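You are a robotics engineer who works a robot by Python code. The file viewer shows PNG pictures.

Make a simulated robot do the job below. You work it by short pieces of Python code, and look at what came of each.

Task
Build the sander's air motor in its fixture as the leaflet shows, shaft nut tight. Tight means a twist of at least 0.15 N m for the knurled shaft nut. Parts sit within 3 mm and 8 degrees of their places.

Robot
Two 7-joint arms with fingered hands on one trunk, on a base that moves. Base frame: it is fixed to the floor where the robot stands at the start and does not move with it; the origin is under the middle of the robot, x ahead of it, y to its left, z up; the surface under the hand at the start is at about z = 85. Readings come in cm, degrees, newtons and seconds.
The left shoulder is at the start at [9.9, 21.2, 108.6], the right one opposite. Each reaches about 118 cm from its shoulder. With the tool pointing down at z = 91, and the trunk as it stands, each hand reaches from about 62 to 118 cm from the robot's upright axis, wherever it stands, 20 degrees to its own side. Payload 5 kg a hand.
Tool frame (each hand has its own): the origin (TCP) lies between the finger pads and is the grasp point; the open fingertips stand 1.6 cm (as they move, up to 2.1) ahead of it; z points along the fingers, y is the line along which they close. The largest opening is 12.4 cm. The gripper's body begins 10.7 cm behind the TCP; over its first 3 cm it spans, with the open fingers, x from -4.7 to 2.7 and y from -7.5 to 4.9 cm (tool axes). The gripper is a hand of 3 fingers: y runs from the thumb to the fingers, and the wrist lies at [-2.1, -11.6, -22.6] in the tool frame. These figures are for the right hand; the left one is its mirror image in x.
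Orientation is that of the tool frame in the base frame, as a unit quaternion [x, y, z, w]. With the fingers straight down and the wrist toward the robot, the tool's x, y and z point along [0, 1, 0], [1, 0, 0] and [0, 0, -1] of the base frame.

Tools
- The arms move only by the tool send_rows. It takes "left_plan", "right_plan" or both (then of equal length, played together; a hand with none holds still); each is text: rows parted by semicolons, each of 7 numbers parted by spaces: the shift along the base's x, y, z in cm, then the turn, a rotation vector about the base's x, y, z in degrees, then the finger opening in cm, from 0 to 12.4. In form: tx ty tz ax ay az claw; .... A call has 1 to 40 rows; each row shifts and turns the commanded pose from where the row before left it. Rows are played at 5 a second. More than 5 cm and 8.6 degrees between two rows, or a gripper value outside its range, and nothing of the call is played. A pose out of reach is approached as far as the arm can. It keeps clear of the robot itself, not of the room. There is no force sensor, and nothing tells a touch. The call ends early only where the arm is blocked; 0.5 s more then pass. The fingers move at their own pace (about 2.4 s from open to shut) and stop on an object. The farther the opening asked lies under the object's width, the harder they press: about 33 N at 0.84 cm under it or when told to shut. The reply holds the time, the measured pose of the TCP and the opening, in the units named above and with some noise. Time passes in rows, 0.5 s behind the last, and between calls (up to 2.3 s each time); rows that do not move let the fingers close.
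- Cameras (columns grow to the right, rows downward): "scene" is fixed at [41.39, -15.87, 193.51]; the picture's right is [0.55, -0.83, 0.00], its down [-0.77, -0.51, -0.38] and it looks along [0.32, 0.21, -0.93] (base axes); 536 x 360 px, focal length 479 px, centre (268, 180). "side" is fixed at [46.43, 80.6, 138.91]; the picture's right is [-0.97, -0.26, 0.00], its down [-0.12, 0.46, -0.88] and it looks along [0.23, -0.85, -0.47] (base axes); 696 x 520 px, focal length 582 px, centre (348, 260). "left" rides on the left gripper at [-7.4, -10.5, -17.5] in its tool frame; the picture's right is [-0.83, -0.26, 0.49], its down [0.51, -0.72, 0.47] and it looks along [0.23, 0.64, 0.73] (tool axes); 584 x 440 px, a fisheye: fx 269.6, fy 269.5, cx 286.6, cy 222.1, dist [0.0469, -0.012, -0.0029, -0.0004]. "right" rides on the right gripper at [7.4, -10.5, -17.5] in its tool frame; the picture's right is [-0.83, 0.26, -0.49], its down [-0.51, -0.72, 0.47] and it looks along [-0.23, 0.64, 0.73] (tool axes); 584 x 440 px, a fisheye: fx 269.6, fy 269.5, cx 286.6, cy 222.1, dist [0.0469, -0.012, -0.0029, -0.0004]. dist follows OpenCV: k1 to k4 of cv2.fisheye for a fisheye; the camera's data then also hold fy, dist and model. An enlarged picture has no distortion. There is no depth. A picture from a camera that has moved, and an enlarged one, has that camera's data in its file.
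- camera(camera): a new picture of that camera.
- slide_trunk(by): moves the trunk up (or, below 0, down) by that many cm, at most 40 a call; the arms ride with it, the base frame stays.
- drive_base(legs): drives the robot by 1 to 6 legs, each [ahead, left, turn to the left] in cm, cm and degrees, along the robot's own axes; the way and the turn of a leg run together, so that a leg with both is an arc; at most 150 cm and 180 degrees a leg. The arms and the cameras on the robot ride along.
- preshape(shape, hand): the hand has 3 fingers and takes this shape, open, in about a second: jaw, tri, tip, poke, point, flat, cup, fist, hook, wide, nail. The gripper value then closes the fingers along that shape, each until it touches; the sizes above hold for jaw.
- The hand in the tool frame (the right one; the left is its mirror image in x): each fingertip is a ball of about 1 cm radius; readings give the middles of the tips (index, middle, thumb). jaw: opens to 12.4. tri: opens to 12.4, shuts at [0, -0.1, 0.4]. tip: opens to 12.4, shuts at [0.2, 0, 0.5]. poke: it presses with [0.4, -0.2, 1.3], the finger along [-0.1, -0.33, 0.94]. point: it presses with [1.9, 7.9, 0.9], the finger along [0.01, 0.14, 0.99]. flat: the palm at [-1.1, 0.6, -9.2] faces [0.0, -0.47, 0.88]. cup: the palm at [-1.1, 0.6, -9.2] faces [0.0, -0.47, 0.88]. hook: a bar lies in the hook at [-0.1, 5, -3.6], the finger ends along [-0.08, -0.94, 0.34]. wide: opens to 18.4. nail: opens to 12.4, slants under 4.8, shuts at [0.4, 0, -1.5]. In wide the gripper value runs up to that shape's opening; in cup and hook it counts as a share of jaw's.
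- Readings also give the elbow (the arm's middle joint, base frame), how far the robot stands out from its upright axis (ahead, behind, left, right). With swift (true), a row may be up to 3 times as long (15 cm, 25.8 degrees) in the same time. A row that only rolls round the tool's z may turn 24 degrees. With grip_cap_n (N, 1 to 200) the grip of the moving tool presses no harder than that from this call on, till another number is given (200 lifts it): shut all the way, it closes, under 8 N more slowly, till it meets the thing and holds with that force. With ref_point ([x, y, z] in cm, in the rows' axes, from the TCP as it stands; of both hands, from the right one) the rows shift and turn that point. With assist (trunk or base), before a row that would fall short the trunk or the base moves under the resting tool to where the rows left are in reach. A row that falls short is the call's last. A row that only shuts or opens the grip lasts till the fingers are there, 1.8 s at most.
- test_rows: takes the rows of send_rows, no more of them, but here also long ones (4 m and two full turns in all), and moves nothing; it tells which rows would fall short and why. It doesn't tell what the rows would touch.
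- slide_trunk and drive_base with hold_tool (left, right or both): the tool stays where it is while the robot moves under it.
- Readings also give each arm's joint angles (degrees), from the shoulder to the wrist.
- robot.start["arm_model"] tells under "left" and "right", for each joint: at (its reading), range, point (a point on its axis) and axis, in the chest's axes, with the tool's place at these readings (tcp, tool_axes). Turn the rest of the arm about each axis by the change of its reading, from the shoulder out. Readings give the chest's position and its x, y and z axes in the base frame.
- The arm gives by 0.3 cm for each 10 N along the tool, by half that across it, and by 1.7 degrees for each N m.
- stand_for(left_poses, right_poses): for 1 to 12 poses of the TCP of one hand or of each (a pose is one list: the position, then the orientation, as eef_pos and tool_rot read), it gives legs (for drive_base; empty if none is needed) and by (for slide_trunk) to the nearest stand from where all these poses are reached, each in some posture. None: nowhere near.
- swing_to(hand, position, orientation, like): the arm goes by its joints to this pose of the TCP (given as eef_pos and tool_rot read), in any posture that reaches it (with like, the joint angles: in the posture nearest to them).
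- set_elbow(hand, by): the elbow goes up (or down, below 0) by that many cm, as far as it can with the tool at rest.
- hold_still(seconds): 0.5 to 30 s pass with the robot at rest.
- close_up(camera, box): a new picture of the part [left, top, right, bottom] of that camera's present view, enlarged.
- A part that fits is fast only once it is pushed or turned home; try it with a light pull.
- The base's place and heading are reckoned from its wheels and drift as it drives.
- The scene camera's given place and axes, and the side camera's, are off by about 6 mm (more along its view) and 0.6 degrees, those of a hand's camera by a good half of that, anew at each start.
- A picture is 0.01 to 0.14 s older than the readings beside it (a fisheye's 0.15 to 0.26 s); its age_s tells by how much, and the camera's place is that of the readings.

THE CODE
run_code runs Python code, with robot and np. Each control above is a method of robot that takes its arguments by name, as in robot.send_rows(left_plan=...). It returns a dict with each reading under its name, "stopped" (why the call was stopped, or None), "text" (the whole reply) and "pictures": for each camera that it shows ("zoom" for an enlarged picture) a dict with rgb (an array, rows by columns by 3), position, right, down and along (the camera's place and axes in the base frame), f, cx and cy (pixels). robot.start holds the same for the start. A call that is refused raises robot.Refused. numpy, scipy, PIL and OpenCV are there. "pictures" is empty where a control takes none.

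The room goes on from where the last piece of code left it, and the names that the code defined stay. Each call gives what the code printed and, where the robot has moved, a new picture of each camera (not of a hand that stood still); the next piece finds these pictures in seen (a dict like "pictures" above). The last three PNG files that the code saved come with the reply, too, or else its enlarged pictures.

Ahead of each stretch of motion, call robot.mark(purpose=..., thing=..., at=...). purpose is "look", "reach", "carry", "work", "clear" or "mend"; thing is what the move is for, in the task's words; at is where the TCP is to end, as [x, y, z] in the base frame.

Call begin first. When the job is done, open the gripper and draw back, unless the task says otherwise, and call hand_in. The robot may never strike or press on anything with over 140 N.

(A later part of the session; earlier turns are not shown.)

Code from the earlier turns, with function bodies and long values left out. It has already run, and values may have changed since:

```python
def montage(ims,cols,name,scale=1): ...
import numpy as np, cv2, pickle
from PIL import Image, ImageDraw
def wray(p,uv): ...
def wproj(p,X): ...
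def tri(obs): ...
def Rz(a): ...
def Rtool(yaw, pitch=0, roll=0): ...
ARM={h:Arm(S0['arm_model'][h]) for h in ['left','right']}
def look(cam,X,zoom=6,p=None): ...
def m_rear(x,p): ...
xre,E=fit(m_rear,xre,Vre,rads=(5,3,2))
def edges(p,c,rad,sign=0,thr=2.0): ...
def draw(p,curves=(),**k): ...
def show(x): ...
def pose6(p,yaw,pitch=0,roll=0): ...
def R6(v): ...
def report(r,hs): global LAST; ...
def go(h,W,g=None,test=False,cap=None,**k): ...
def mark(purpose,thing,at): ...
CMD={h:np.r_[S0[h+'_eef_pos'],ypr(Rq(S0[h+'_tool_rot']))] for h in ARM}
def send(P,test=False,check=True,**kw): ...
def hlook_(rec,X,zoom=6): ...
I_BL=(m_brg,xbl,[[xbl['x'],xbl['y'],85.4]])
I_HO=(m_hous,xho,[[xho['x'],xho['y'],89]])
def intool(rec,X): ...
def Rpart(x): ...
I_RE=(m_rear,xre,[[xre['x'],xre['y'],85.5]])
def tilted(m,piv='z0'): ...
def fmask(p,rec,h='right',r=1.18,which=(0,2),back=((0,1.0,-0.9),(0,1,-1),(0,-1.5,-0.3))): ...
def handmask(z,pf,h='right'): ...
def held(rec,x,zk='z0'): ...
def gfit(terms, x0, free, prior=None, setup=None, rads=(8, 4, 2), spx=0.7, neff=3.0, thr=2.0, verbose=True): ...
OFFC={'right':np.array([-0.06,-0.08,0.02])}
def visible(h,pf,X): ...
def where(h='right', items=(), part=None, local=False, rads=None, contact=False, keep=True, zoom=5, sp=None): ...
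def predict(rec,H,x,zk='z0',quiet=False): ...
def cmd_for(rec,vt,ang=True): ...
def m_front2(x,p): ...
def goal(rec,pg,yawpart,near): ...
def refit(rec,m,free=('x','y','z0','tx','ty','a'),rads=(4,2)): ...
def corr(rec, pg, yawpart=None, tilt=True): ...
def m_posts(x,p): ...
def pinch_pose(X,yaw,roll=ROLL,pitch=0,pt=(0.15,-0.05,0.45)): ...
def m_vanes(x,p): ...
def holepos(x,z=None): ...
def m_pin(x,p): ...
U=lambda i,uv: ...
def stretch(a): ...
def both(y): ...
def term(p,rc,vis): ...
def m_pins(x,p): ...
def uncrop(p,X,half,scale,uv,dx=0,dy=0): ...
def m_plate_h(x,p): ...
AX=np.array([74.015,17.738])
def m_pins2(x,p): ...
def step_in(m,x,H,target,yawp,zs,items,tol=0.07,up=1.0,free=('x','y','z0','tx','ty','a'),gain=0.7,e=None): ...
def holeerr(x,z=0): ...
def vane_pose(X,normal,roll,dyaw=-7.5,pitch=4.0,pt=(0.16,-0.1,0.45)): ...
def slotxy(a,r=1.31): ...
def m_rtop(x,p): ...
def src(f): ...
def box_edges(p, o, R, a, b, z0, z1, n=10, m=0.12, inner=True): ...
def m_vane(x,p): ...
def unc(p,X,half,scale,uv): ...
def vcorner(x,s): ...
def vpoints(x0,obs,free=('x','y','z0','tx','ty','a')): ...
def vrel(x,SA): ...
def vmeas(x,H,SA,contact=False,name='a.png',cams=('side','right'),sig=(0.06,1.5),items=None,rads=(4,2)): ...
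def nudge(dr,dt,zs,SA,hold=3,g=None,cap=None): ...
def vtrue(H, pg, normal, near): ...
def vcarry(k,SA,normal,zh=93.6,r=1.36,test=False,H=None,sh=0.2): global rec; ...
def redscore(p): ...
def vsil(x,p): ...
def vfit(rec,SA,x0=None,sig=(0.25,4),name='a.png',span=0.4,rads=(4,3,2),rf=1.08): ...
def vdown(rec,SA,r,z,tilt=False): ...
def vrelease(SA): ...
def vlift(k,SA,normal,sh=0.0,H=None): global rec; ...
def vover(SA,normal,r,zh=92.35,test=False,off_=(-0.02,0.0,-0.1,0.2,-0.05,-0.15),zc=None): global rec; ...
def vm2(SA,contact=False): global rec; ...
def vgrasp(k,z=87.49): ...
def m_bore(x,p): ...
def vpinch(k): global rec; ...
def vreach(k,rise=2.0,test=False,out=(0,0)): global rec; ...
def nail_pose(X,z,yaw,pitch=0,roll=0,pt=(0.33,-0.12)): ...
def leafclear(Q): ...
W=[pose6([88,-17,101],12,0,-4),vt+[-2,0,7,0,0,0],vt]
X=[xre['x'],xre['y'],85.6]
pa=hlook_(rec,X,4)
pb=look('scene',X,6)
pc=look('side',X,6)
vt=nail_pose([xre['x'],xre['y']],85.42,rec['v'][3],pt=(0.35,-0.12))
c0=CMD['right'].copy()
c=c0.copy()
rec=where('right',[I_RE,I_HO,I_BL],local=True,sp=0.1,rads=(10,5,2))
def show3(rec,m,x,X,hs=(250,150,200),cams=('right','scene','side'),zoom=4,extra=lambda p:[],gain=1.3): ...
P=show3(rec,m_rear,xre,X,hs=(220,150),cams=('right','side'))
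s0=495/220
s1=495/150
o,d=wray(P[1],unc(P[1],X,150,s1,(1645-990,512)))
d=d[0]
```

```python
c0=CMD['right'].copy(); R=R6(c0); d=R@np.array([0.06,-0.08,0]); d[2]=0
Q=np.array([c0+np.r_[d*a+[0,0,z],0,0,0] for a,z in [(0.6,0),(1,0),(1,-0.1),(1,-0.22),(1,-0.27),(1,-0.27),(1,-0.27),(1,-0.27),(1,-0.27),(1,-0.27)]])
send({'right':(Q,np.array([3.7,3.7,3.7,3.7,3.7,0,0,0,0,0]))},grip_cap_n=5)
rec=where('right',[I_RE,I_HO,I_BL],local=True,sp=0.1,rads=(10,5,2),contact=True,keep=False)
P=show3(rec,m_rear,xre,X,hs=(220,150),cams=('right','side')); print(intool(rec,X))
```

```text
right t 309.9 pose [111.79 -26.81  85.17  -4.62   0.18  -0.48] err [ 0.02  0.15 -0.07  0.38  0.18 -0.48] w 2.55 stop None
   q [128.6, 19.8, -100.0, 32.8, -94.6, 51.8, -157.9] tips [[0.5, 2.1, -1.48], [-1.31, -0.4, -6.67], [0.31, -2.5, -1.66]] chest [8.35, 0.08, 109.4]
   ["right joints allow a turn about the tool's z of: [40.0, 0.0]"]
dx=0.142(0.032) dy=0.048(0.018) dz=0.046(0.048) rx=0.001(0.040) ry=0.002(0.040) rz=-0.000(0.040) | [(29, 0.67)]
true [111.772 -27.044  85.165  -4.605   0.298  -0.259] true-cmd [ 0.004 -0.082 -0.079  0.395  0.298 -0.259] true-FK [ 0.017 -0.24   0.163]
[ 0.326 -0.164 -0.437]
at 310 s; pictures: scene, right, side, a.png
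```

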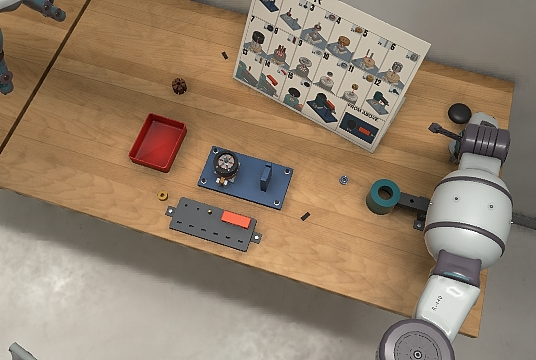

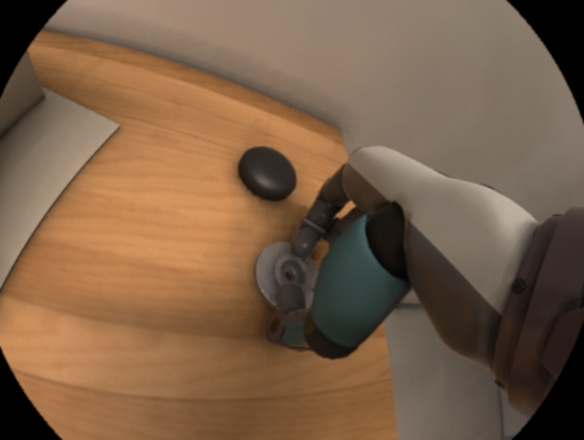

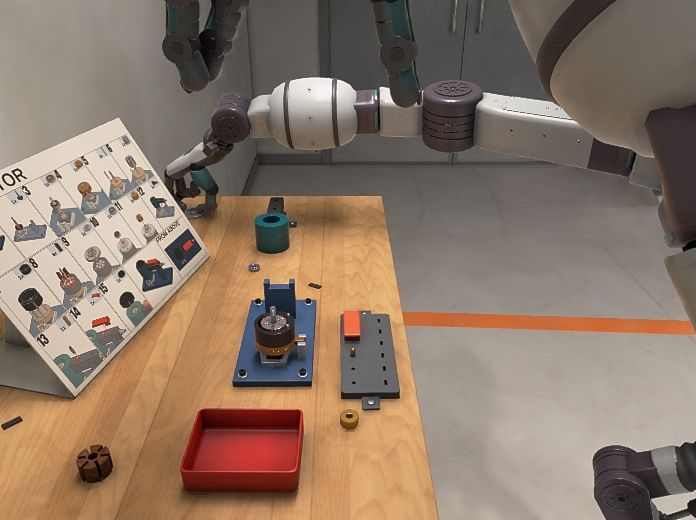

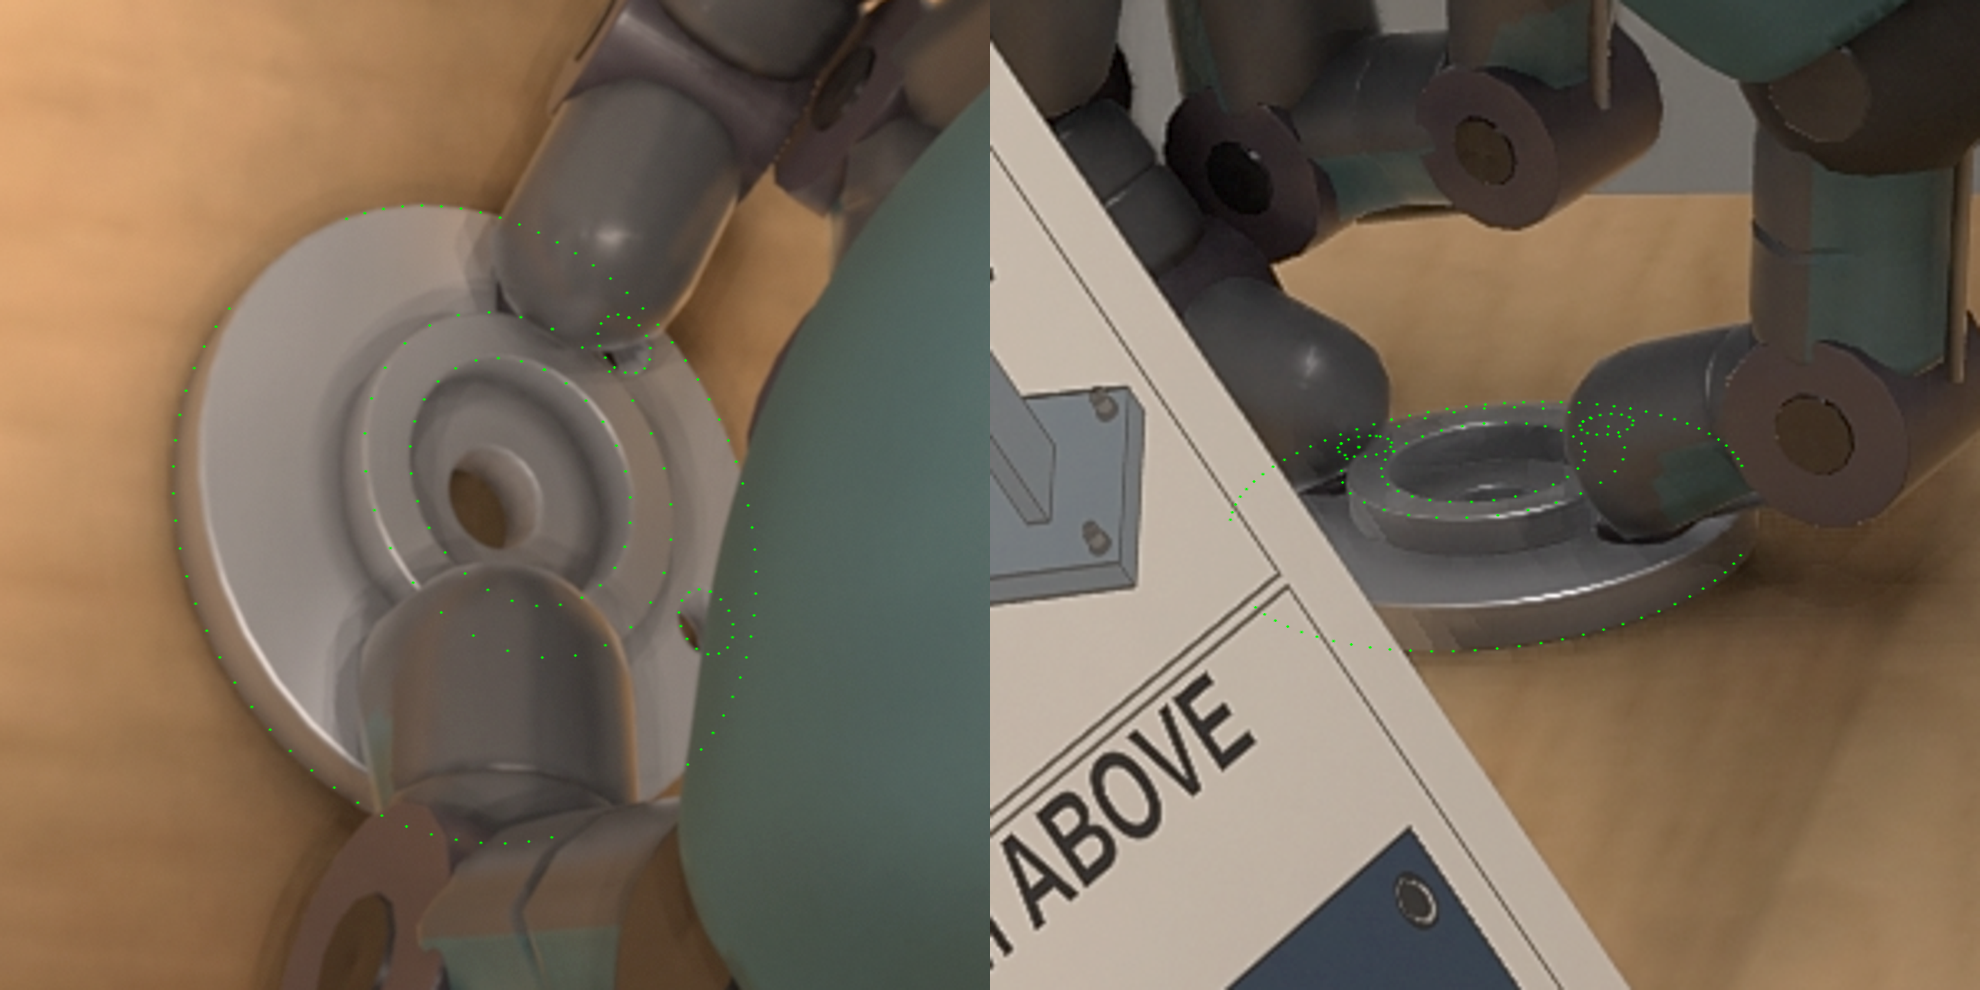

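```python
m_rearT=tilted(m_rear)
xr0=gfit([(P[1],m_rear)],xre,['x'],rads=(4,2)); xr0=dict(xr0,tx=0,ty=0)
rec=where('right',[(m_rear,xr0,I_RE[2])],local=True,sp=0.1,rads=(6,3,2),contact=True)
HR0=held(rec,xr0); print(HR0[0])
mark('carry','rear plate',[AX[0],AX[1],92.1])
c0=CMD['right'].copy()
Q=np.array([c0+[0,0,z,0,0,0] for z in (0.25,0.7,1.0,1.0,1.0,1.0)])
send({'right':(Q,np.zeros(len(Q)))},grip_cap_n=5)
rec=where('right',[],local=True,keep=False); xp=predict(rec,HR0,xr0); X=[xp['x'],xp['y'],xp['z0']+0.6]
P=show3(rec,m_rearT,xp,X,hs=(220,150),cams=('right','side'))
```

```text
x=111.552(0.018) | [(99, 0.6)]
dx=0.072(0.031) dy=0.041(0.017) dz=0.035(0.047) rx=0.001(0.040) ry=0.001(0.040) rz=-0.000(0.040) | [(29, 0.52)]
true [111.702 -27.051  85.153  -4.605   0.298  -0.259] true-cmd [-0.066 -0.089 -0.091  0.395  0.298 -0.259] true-FK [-0.054 -0.246  0.151]
[ 0.335 -0.178  0.165]
right t 311.2 pose [111.68 -26.89  86.09  -4.62   0.18  -0.48] err [-0.09  0.07 -0.15  0.38  0.18 -0.48] w 2.31 stop None
   q [129.3, 19.9, -99.9, 33.0, -94.5, 52.5, -157.9] tips [[0.58, 2.14, -1.45], [-1.26, -0.39, -6.63], [0.26, -2.48, -1.56]] chest [8.41, 0.08, 109.39]
   ["right joints allow a turn about the tool's z of: [40.0, 0.0]"]
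true [111.744 -27.1    86.168  -4.663   0.131  -0.245] true-cmd [-0.024 -0.138 -0.077  0.337  0.131 -0.245] true-FK [-0.035 -0.305  0.116]
held part at [111.594 -26.753  86.001] tilt 0.03 0.17 yaw 119.12
at 311 s; pictures: scene, right, side, a.png
```

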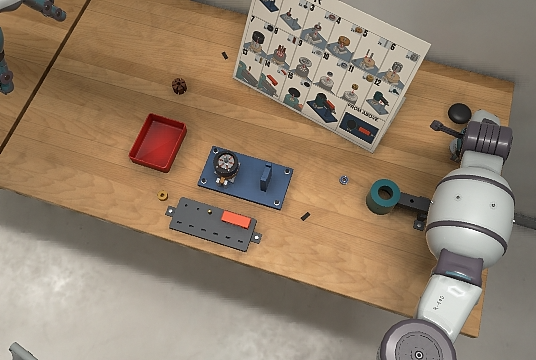

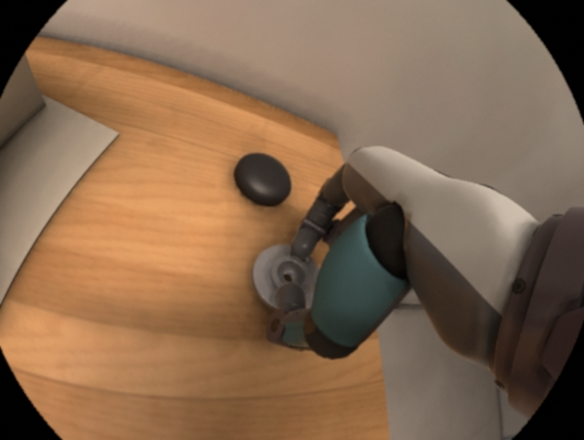

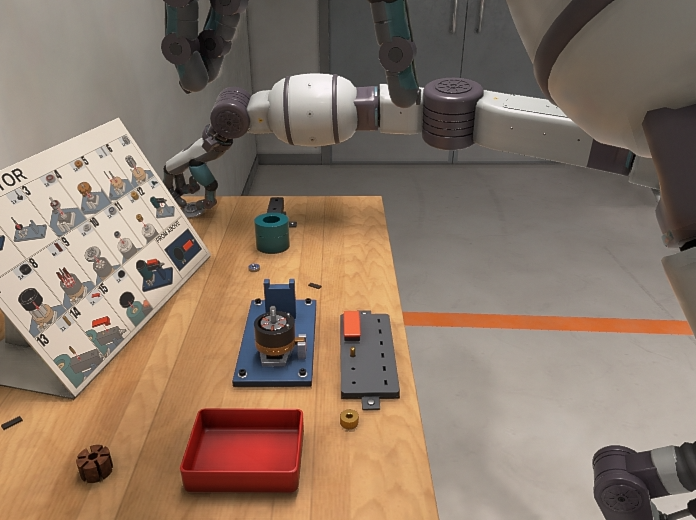

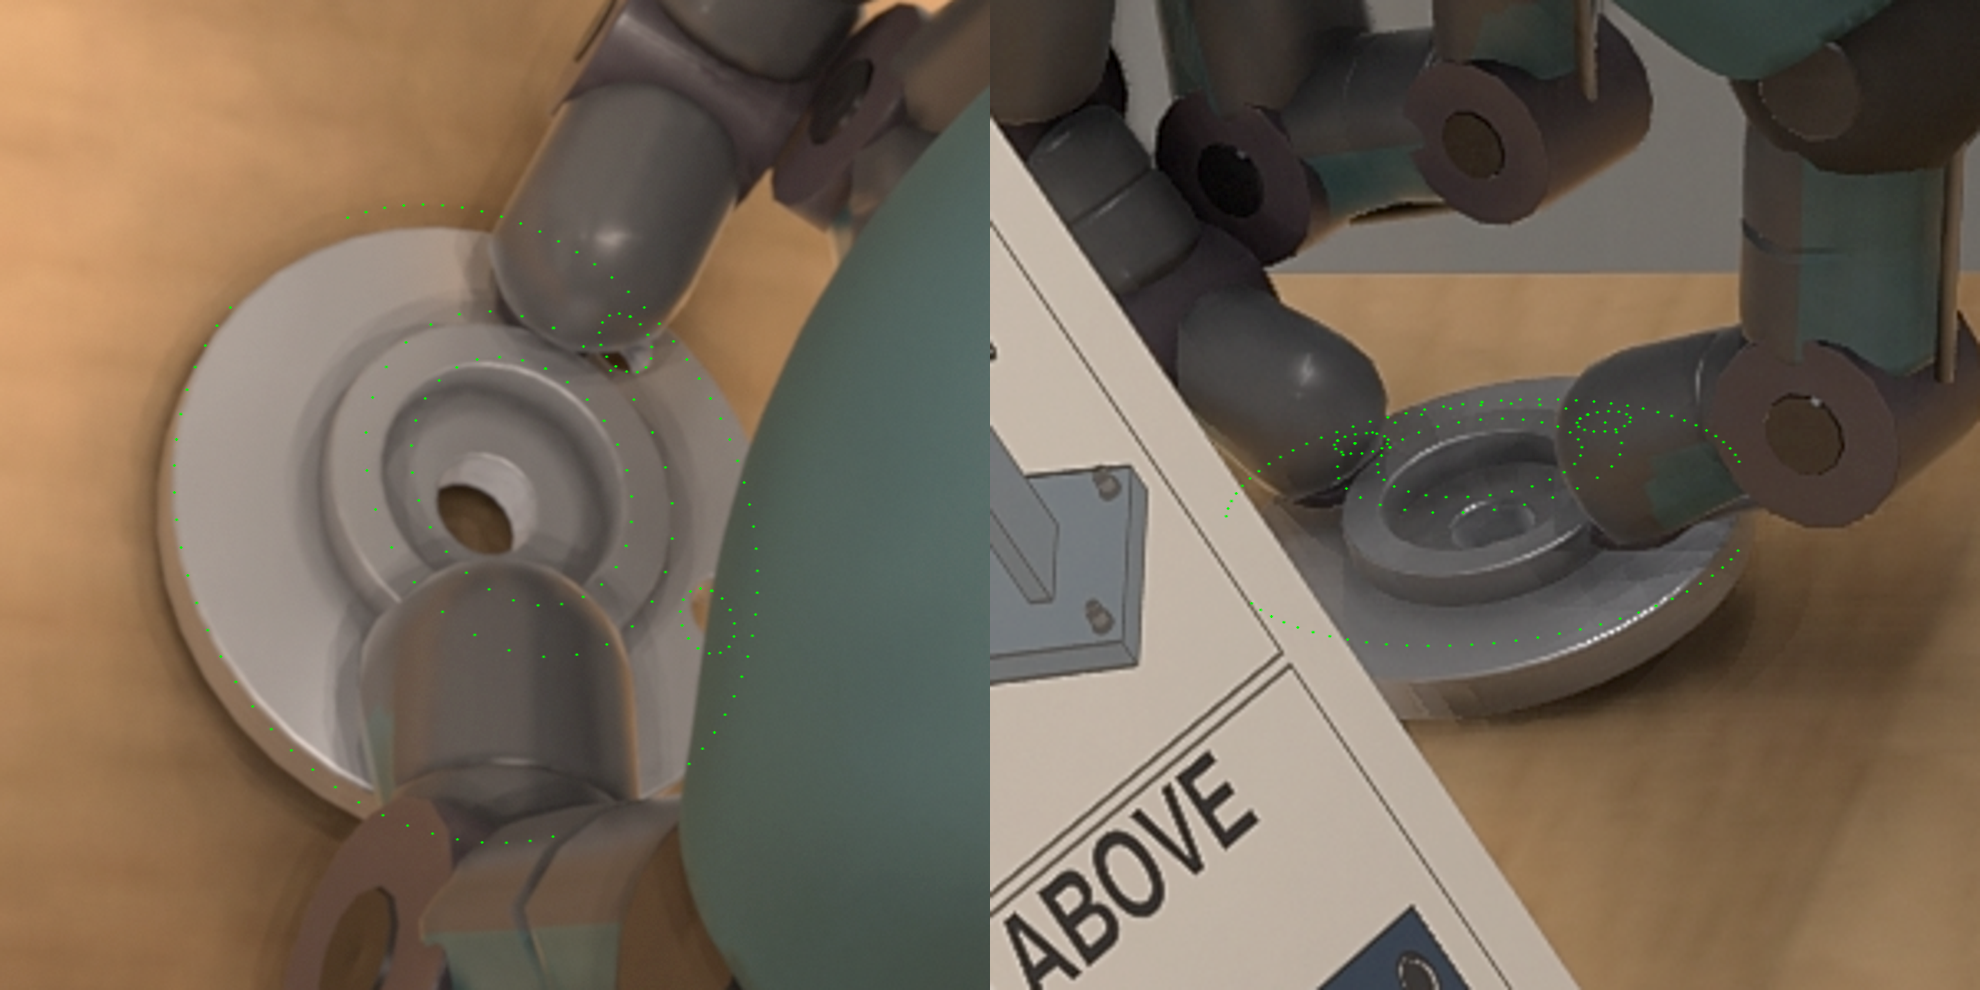

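```python
for p in P: fmask(p,rec,'right',r=1.15,which=(0,2),back=((0,0.9,-0.7),(0,1,-1),(0,-1.2,0)))
handmask(P[0],rec['pf'],'right') if False else None
best=None
for t in (-10,-13,-16,-19,-22):
    x=gfit([(p,m_rearT) for p in P],dict(xp,tx=t,z0=xp['z0']-0.1,y=xp['y']+t*0.012),['x','y','z0','tx','ty'],rads=(12,6,3,2),verbose=False)
    s=sum(np.minimum(edges(q,c,1.5)[3],10).sum() for q in P for c in m_rearT(x,q)); print(t,round(s),show({k:x[k] for k in ('x','y','z0','tx','ty')}))
    if best is None or s>best[0]: best=(s,x)
xt=best[1]; R=Rpart(xt); print('lowest rim z',xt['z0']-xt['r']*np.hypot(*R[2,:2]),'in hand',held(rec,xt)[0])
montage([draw(p,m_rearT(xt,p),X=X,half=hf,scale=495/hf,gain=1.3) for p,hf in zip(P,(220,150))],2,'a.png')
```

```text
-10 978 x=111.595 y=-26.894 z0=85.780 tx=-11.445 ty=0.638
-13 1314 x=111.696 y=-26.963 z0=85.618 tx=-12.487 ty=-0.752
-16 922 x=111.555 y=-26.865 z0=85.824 tx=-10.503 ty=2.130
-19 1315 x=111.697 y=-26.964 z0=85.616 tx=-12.593 ty=-0.659
-22 1109 x=111.685 y=-26.963 z0=85.678 tx=-14.175 ty=-1.794
lowest rim z 84.98954628646804 in hand [ 0.134 -0.059  0.551]
at 311 s; pictures: a.png
```

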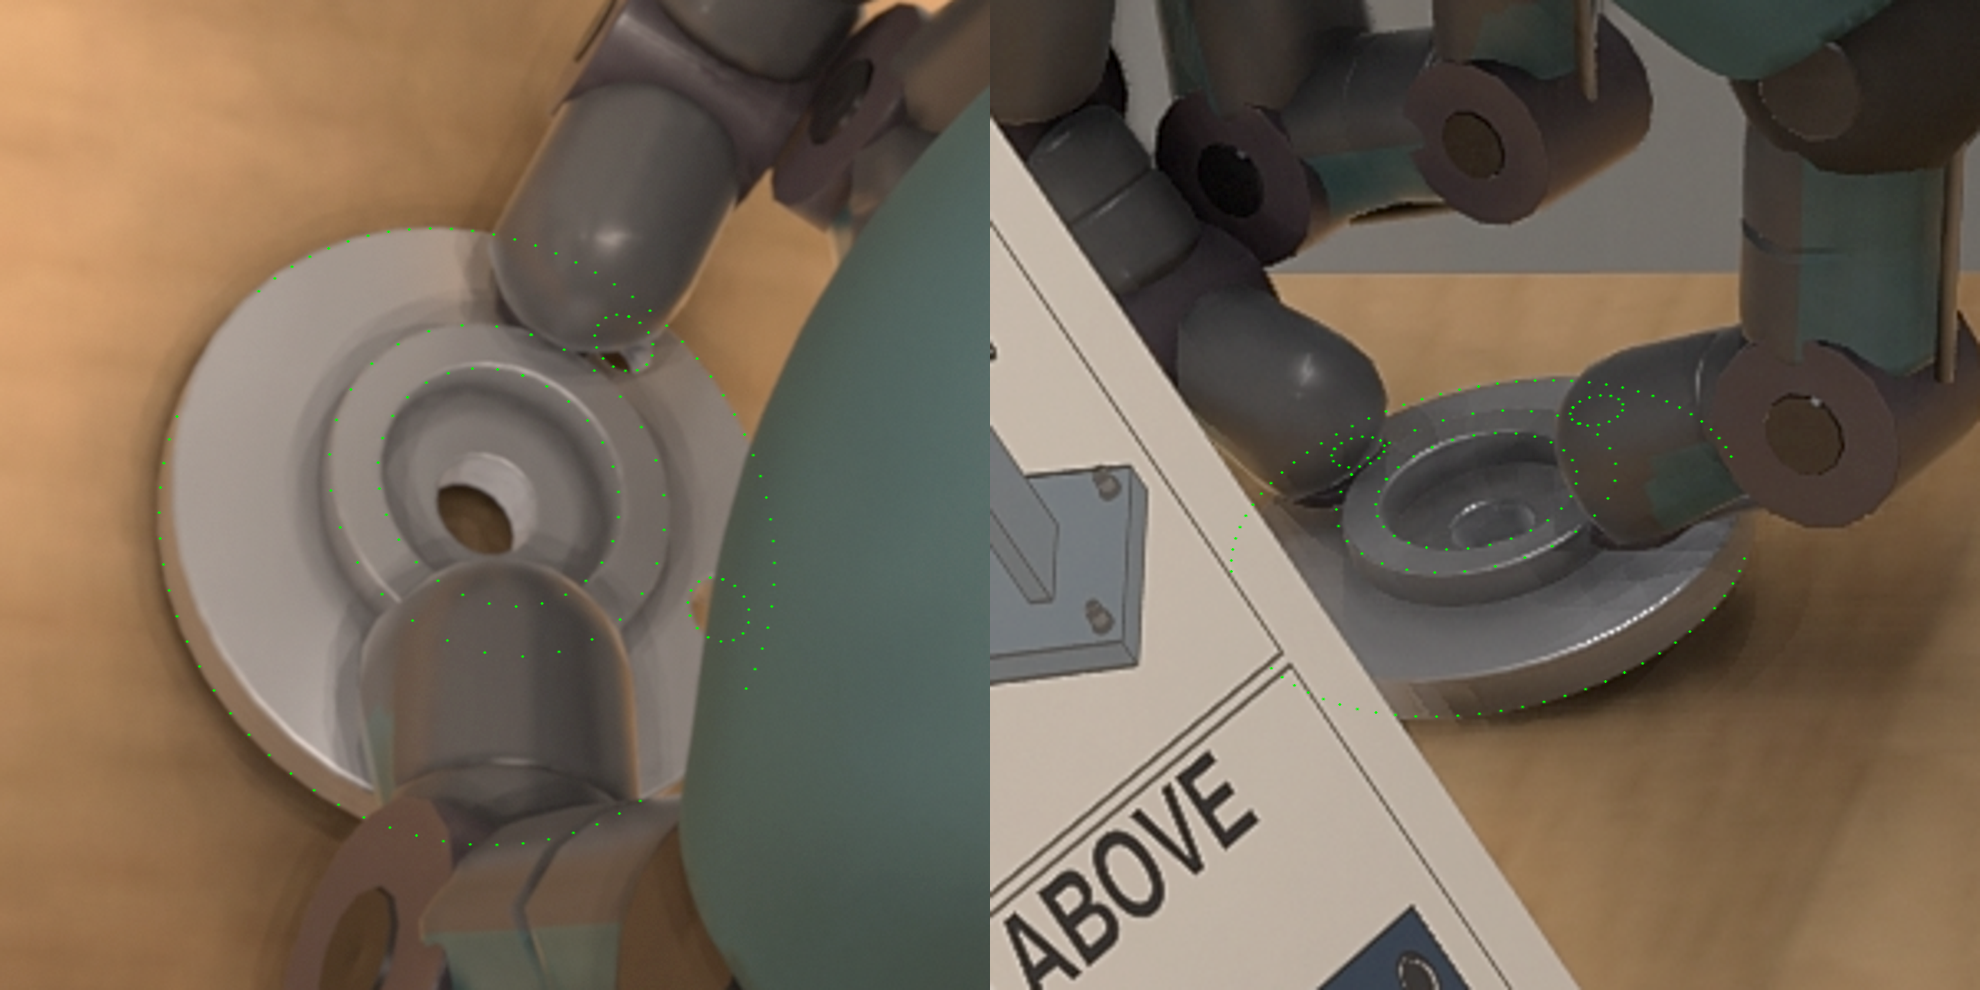

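```python
Xi=rec['p']+rec['RT']@[0.4,1.6,-0.4]; Xt=rec['p']+rec['RT']@[0.3,-1.7,-0.4]
pa=hlook_(rec,Xi,6); pb=look('side',X,6); pc=look('scene',X,6)
def dots(p,im,Xc,half,scale): return im
ims=[draw(pa,[],X=Xi,half=90,scale=5.5,gain=1.6),draw(pb,[],X=Xi,half=45,scale=11,gain=1.8),draw(pb,[],X=Xt,half=45,scale=11,gain=1.8),draw(pc,[],X=X,half=90,scale=5.5,gain=1.5)]
montage(ims,2,'a.png',0.9)
```

```text
at 311 s; pictures: a.png
```

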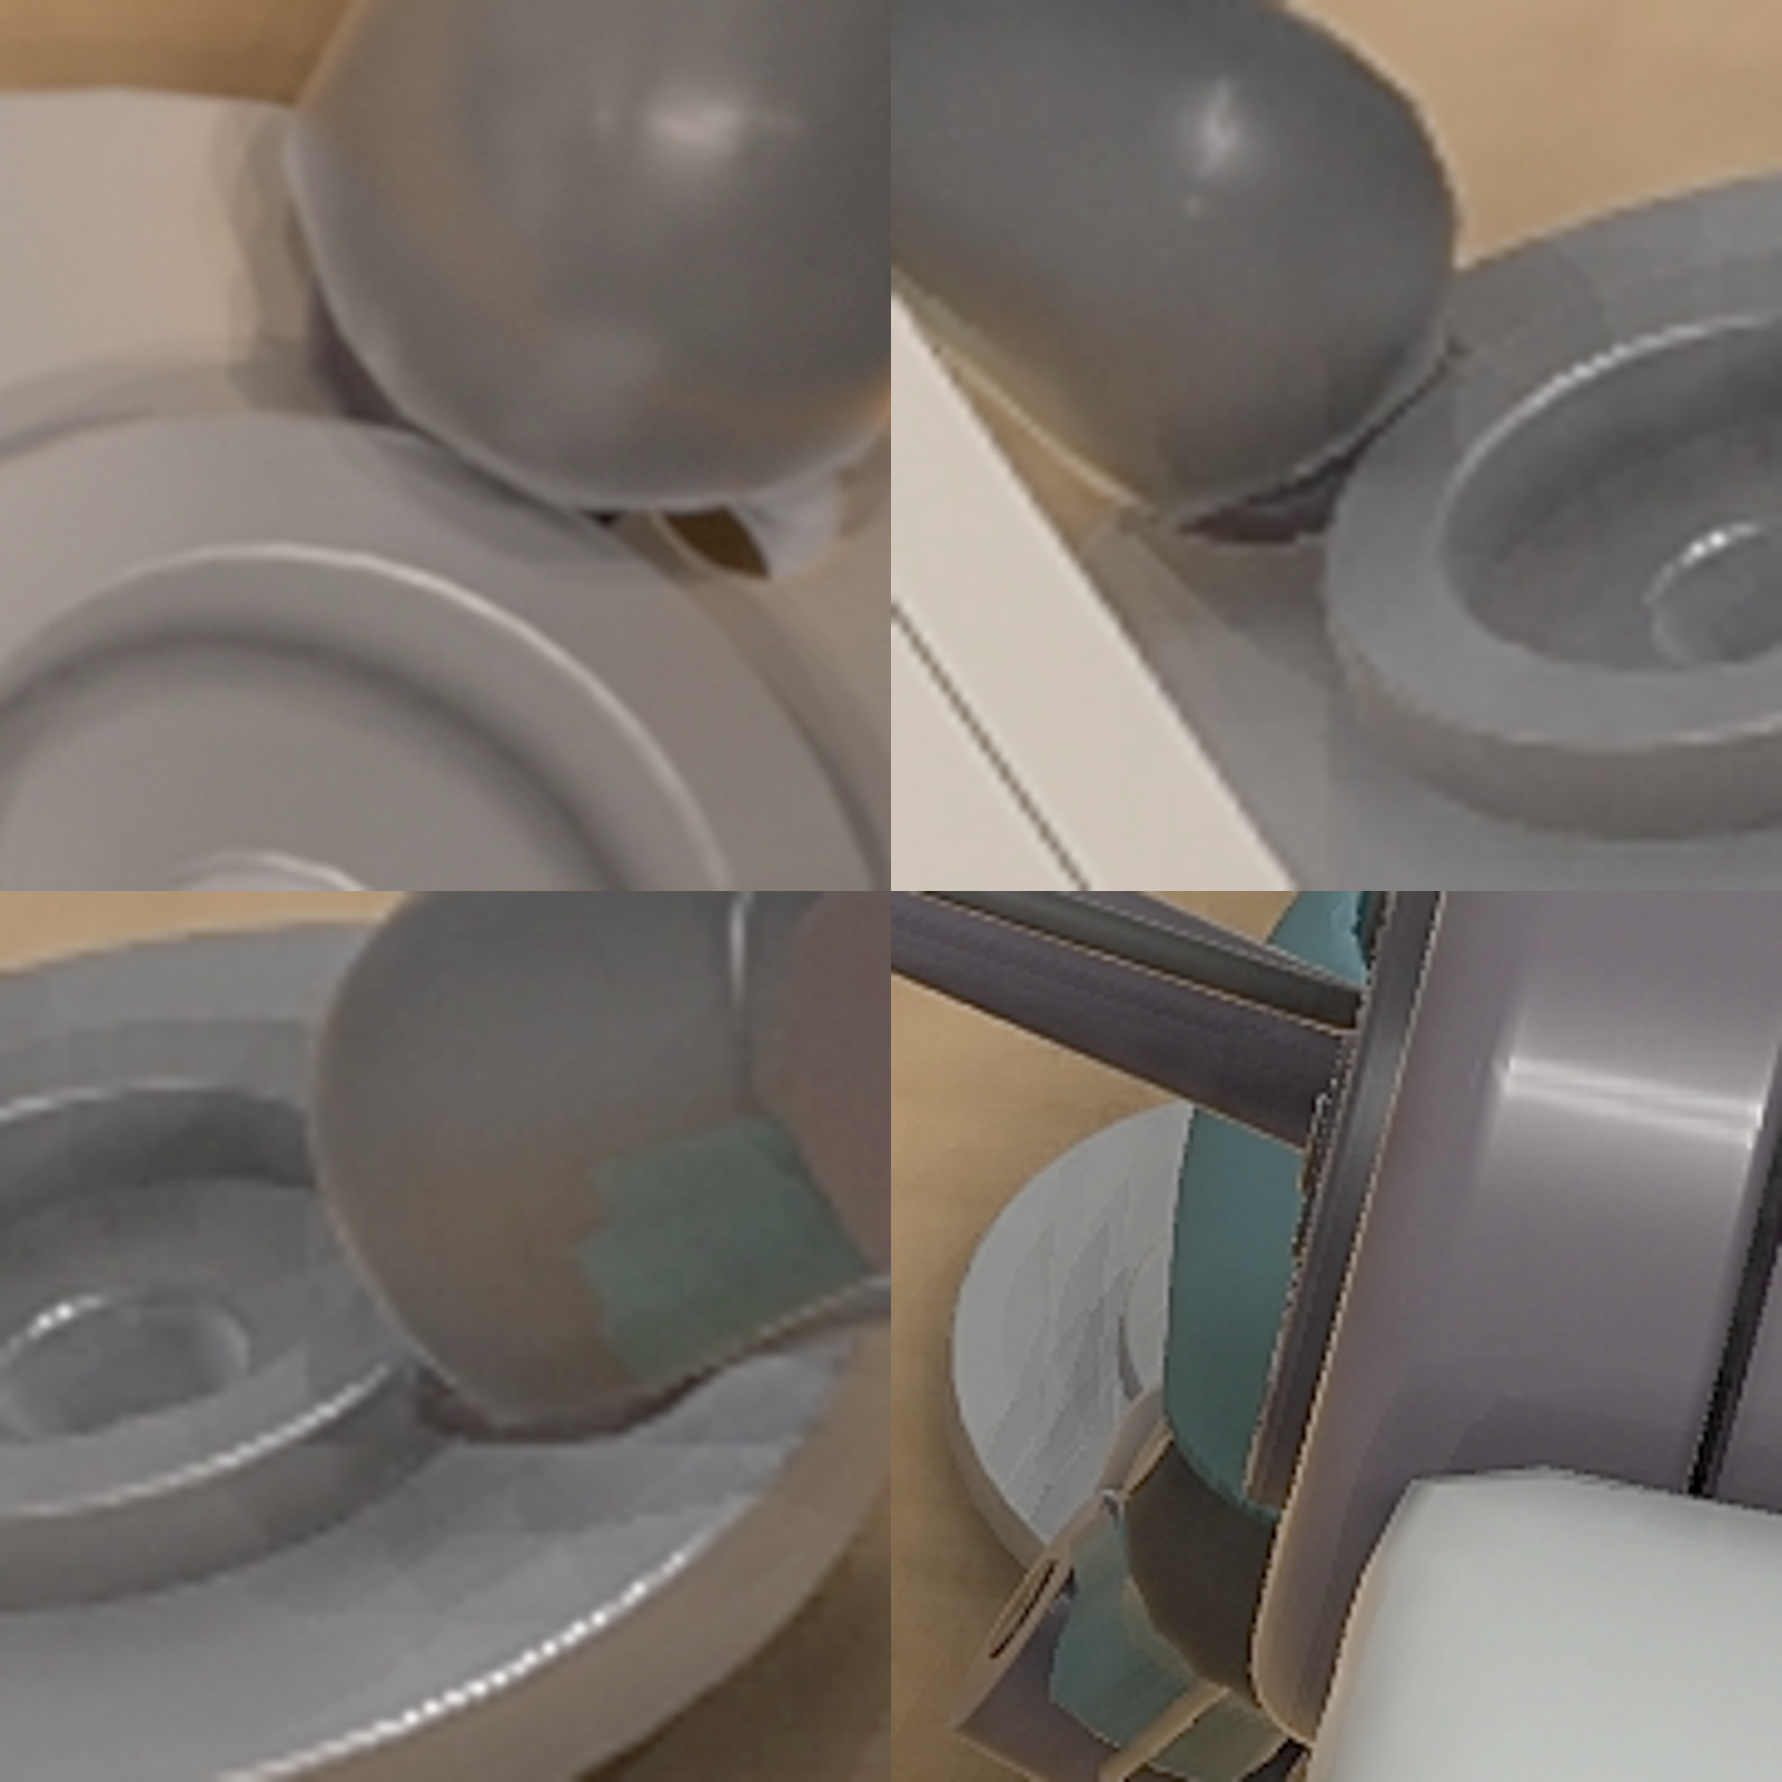

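```python
mark('mend','rear plate',CMD['right'][:3]-[0,0,1.5])
c0=CMD['right'].copy()
Q=np.array([c0+[0,y,z,0,0,0] for y,z in [(-0.03,-0.25),(-0.08,-0.55),(-0.1,-0.68),(-0.1,-0.68),(-0.1,-0.68),(-0.1,-0.68),(-0.1,-0.68),(-0.1,-0.68),(-0.1,-0.68)]])
send({'right':(Q,np.array([0,0,0,0,5.6,5.6,5.6,5.6,5.6]))},grip_cap_n=5)
rec=where('right',[],local=True,keep=False)
xq=dict(xr0,y=-26.85); X=[xq['x'],xq['y'],85.6]
P=[hlook_(rec,X,4),look('side',X,6),look('scene',X,6)]
montage([draw(p,m_rear(xq,p),X=X,half=hf,scale=330/hf,gain=1.3) for p,hf in zip(P,(260,190,130))],3,'a.png')
```

```text
right t 314.3 pose [111.81 -26.88  85.31  -4.62   0.18  -0.48] err [ 0.04  0.18 -0.25  0.38  0.18 -0.48] w 5.6 stop None
   q [128.8, 19.7, -99.9, 32.6, -94.6, 51.9, -158.1] tips [[0.25, 3.69, -0.75], [-1.35, -0.43, -5.69], [0.19, -3.92, -0.99]] chest [8.39, 0.07, 109.39]
   ["right joints allow a turn about the tool's z of: [40.0, 0.0]"]
true [111.787 -27.166  85.485  -4.597   0.165  -0.411] true-cmd [ 0.019 -0.104 -0.08   0.403  0.165 -0.411] true-FK [-0.099 -0.355  0.12 ]
at 314 s; pictures: scene, right, side, a.png
```

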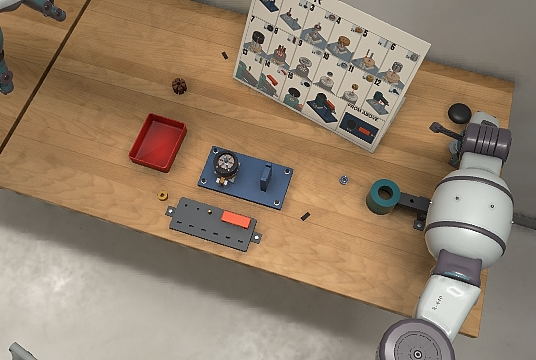

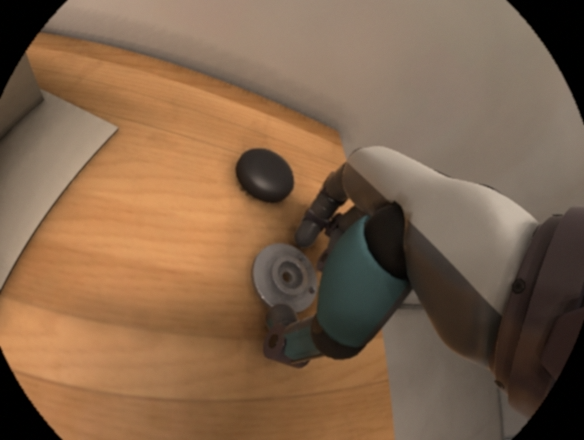

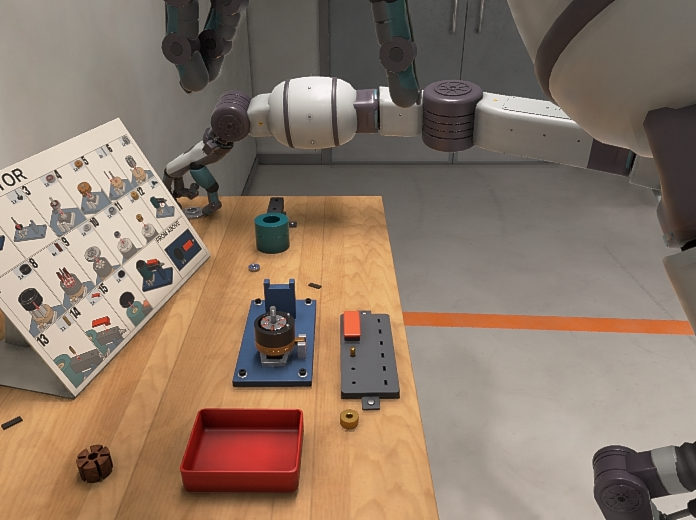

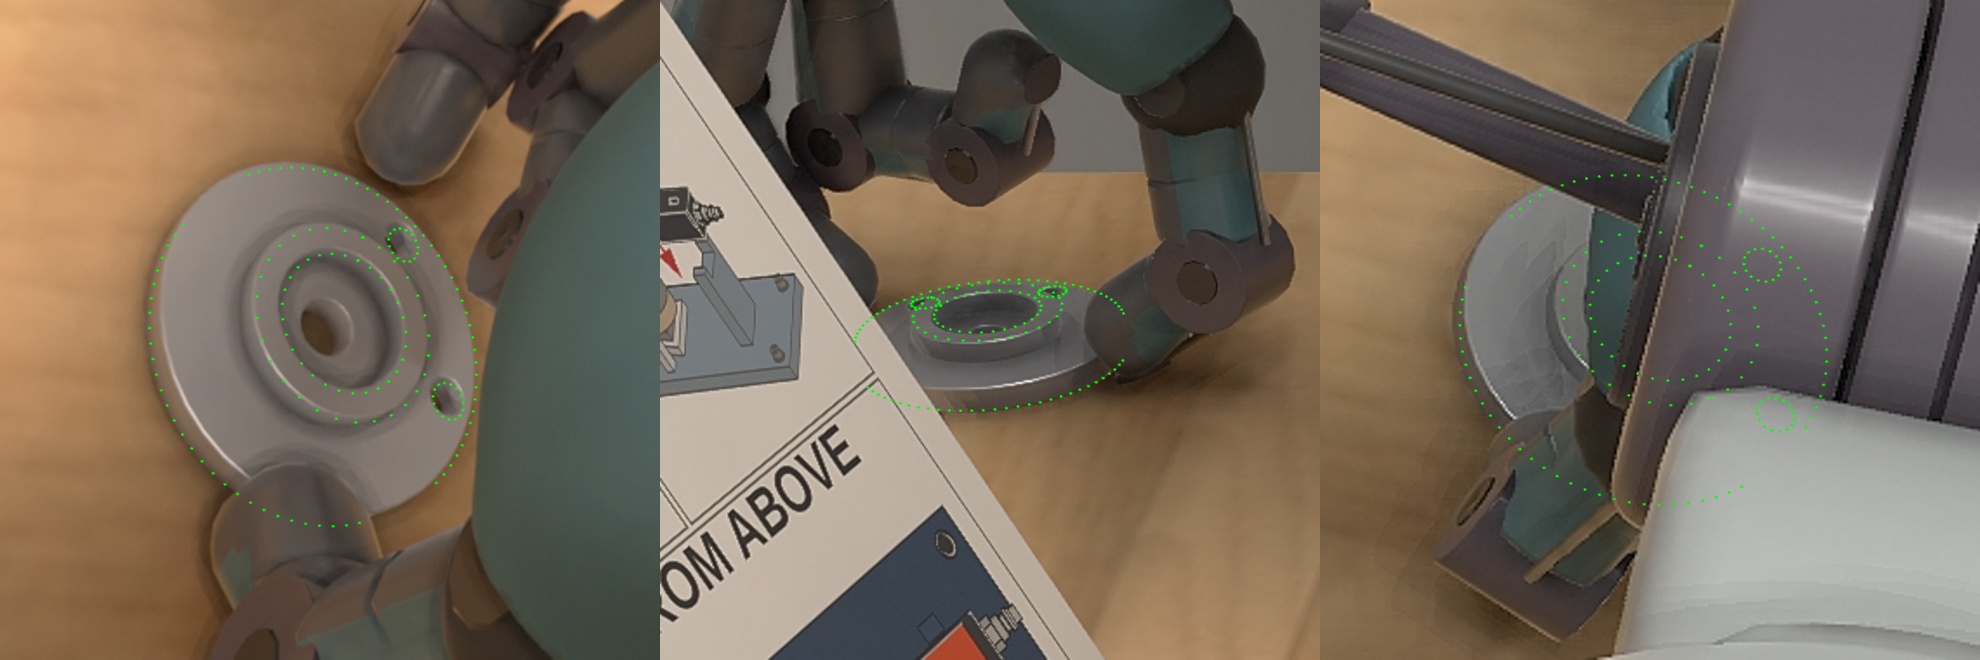

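```python
for p in P: fmask(p,rec,'right',r=1.2,which=(0,2),back=((0,0.9,-0.7),(0,1,-1),(0,-1.2,-0.3)))
M=P[2]['mask']; u=wproj(P[2],X)[0]; M[:,int(u[0]-32):]=1; M[int(u[1]+22):,:]=1
xr1=gfit([(P[1],m_rear),(P[2],m_rear)],xq,['x','y'],rads=(6,3,2))
xr1=gfit([(P[0],m_rear)],xr1,['a'],rads=(6,3,2))
rec=where('right',[(m_rear,xr1,I_RE[2])],local=True,sp=0.1,rads=(8,4,2))
xr1=gfit([(rec['its'][0][2][0],m_rear)],xr1,['a'],rads=(4,2))
def mixed_pose(x,yaw,dz=0,pitch=-7.0,N=(0.37,0.1,-0.27)):
    tgt=np.array([x['x'],x['y'],85.17+dz])+0.645*Rz(yaw)[:,0]; return pose6(tgt-Rtool(yaw,pitch,0)@np.array(N),yaw,pitch,0)
vt=mixed_pose(xr1,-4.6,0.4); print(vt)
c=cmd_for(rec,vt); c0=CMD['right'].copy()
Q=np.array([c0+[0,0,0.35,0,0,0],c0+[0,0,0.7,0,0,0]]+[c0+(c-c0)*a+[0,0,z,0,0,0] for a,z in [(0.1,0.85),(0.35,0.85),(0.65,0.75),(0.9,0.5),(1,0.2),(1,0),(1,0),(1,0),(1,0)]])
G=np.array([5.6,5.6]+[4.4]*9); print(send({'right':(Q,G)},test=True))
montage([draw(p,m_rear(xr1,p),X=X,half=hf,scale=330/hf,gain=1.3) for p,hf in zip([rec['its'][0][2][0]]+P[1:],(280,190,130))],3,'a.png')
```

```text
x=111.550(0.012) y=-26.718(0.010) | [(125, 0.37), (18, 0.18)]
a=121.252(0.329) | [(78, 1.17)]
dx=-0.046(0.030) dy=0.026(0.017) dz=-0.037(0.048) rx=0.000(0.040) ry=0.001(0.040) rz=0.000(0.040) | [(33, 0.54)]
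true [111.741 -27.14   85.448  -4.597   0.164  -0.41 ] true-cmd [-0.027 -0.078 -0.116  0.403  0.164 -0.41 ] true-FK [-0.145 -0.329  0.083]
a=121.252(1000.000) | [(32, 0.54)]
[112.031 -27.128  85.314  -4.6    -7.      0.   ]
11 rows: right hand would fall short: row 6 (row 6: joint 7 at its end (1 is at the shoulder); short by 0.3 cm and 2.0 degrees; the last pose is in reach with the trunk moved by -10.0 cm; with assist the robot looks for a place from which the rows are in reach)
right fingertips at the last pose, as now bent (base frame): [[115.9, -27.0, 85.6], [112.3, -28.2, 90.9], [108.4, -26.4, 86.7]]
False
at 314 s; pictures: scene, side, a.png
```

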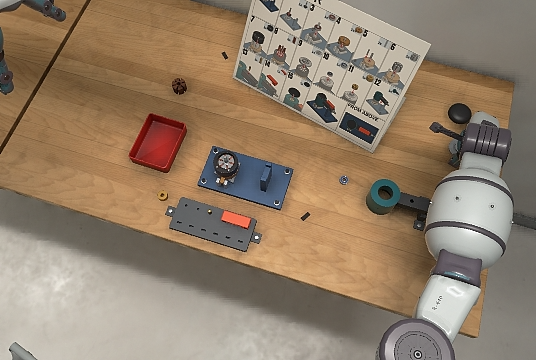

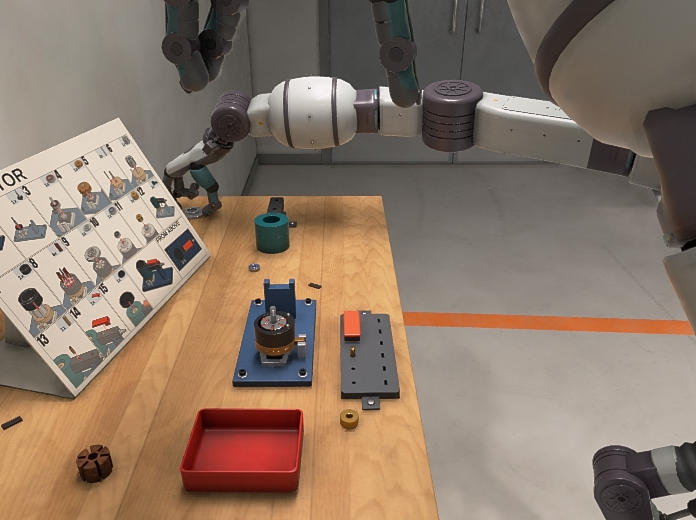

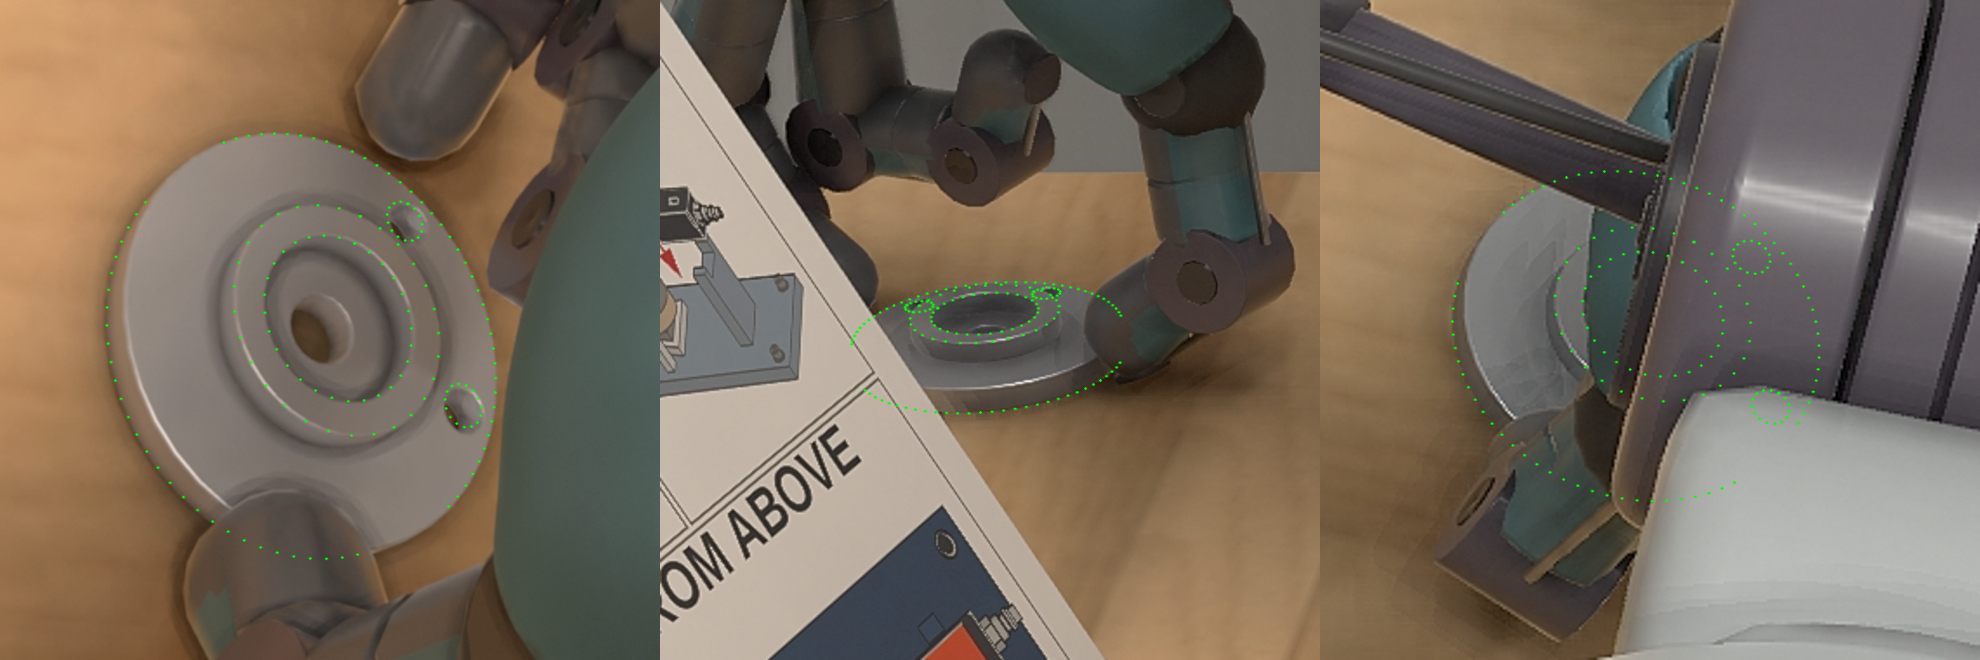

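```python
pz=rec['its'][0][2][0]; pz['mask']=None; xr1=gfit([(pz,lambda x,p:m_rear(x,p)[4:])],dict(xr1,a=119.5),['a'],rads=(4,2))
def regrip_plan(yaw):
    vt=mixed_pose(xr1,yaw,0.4); c=cmd_for(rec,vt); c0=CMD['right'].copy()
    Q=np.array([c0+[0,0,0.35,0,0,0],c0+[0,0,0.7,0,0,0]]+[c0+(c-c0)*a+[0,0,z,0,0,0] for a,z in [(0.1,0.85),(0.35,0.85),(0.65,0.75),(0.9,0.5),(1,0.2),(1,0),(1,0),(1,0),(1,0)]])
    return Q,np.array([5.6,5.6]+[4.4]*9)
for yaw in (-10,-14,-18,-22,-26,-30):
    Q,G=regrip_plan(yaw); print(yaw,end=' '); send({'right':(np.r_[Q,[Q[-1]-[0,0,0.6,0,0,0]],[Q[-1]+[0,0,2,0,0,0]]],np.r_[G,4.4,4.4])},test=True)
print(ARM['right'].rng)
Image.fromarray(np.zeros((8,8,3),np.uint8)).save('a.png')
```

```text
a=119.454(0.242) | [(27, 0.41)]
-10 13 rows: ok
-14 13 rows: ok
-18 13 rows: ok
-22 13 rows: right hand would fall short: row 6 (row 6: the arm is stretched; short by 0.2 cm and 3.0 degrees; the last pose is in reach with the trunk moved by -5.0 cm; with assist the robot looks for a place from which the rows are in reach)
right fingertips at the last pose, as now bent (base frame): [[115.5, -28.2, 87.6], [111.7, -28.3, 92.9], [108.5, -25.4, 88.7]]
-26 13 rows: right hand would fall short: row 6 (row 6: the arm is stretched; short by 0.2 cm and 4.0 degrees; the last pose is in reach with the trunk moved by -5.0 cm; with assist the robot looks for a place from which the rows are in reach)
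right fingertips at the last pose, as now bent (base frame): [[115.4, -28.5, 87.6], [111.6, -28.3, 92.9], [108.6, -25.2, 88.7]]
-30 13 rows: right hand would fall short: row 6 (row 6: the arm is stretched; short by 0.2 cm and 5.0 degrees; the last pose is in reach with the trunk moved by -10.0 cm; with assist the robot looks for a place from which the rows are in reach)
right fingertips at the last pose, as now bent (base frame): [[115.2, -28.8, 87.6], [111.5, -28.4, 92.9], [108.7, -25.0, 88.7]]
[[ -66.  170.]
 [ -23.  147.]
 [-147.  147.]
 [   2.  144.]
 [-164.  164.]
 [-115.  115.]
 [-172.  172.]]
at 314 s; pictures: scene, side, a.png
```

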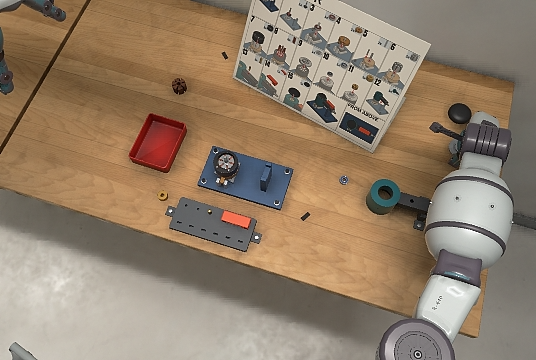

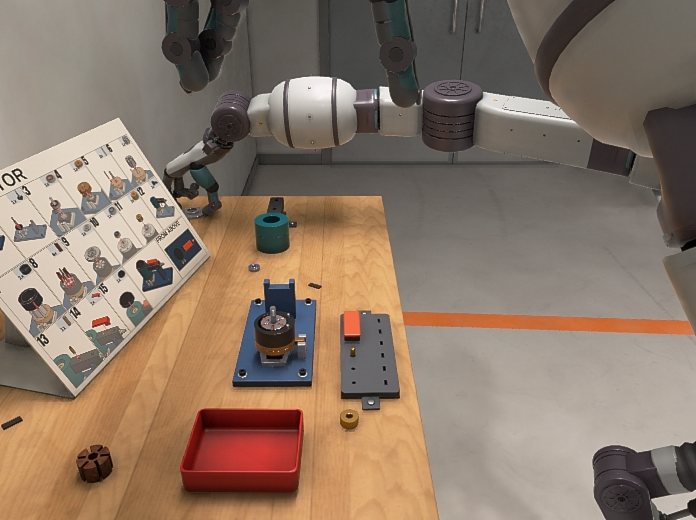

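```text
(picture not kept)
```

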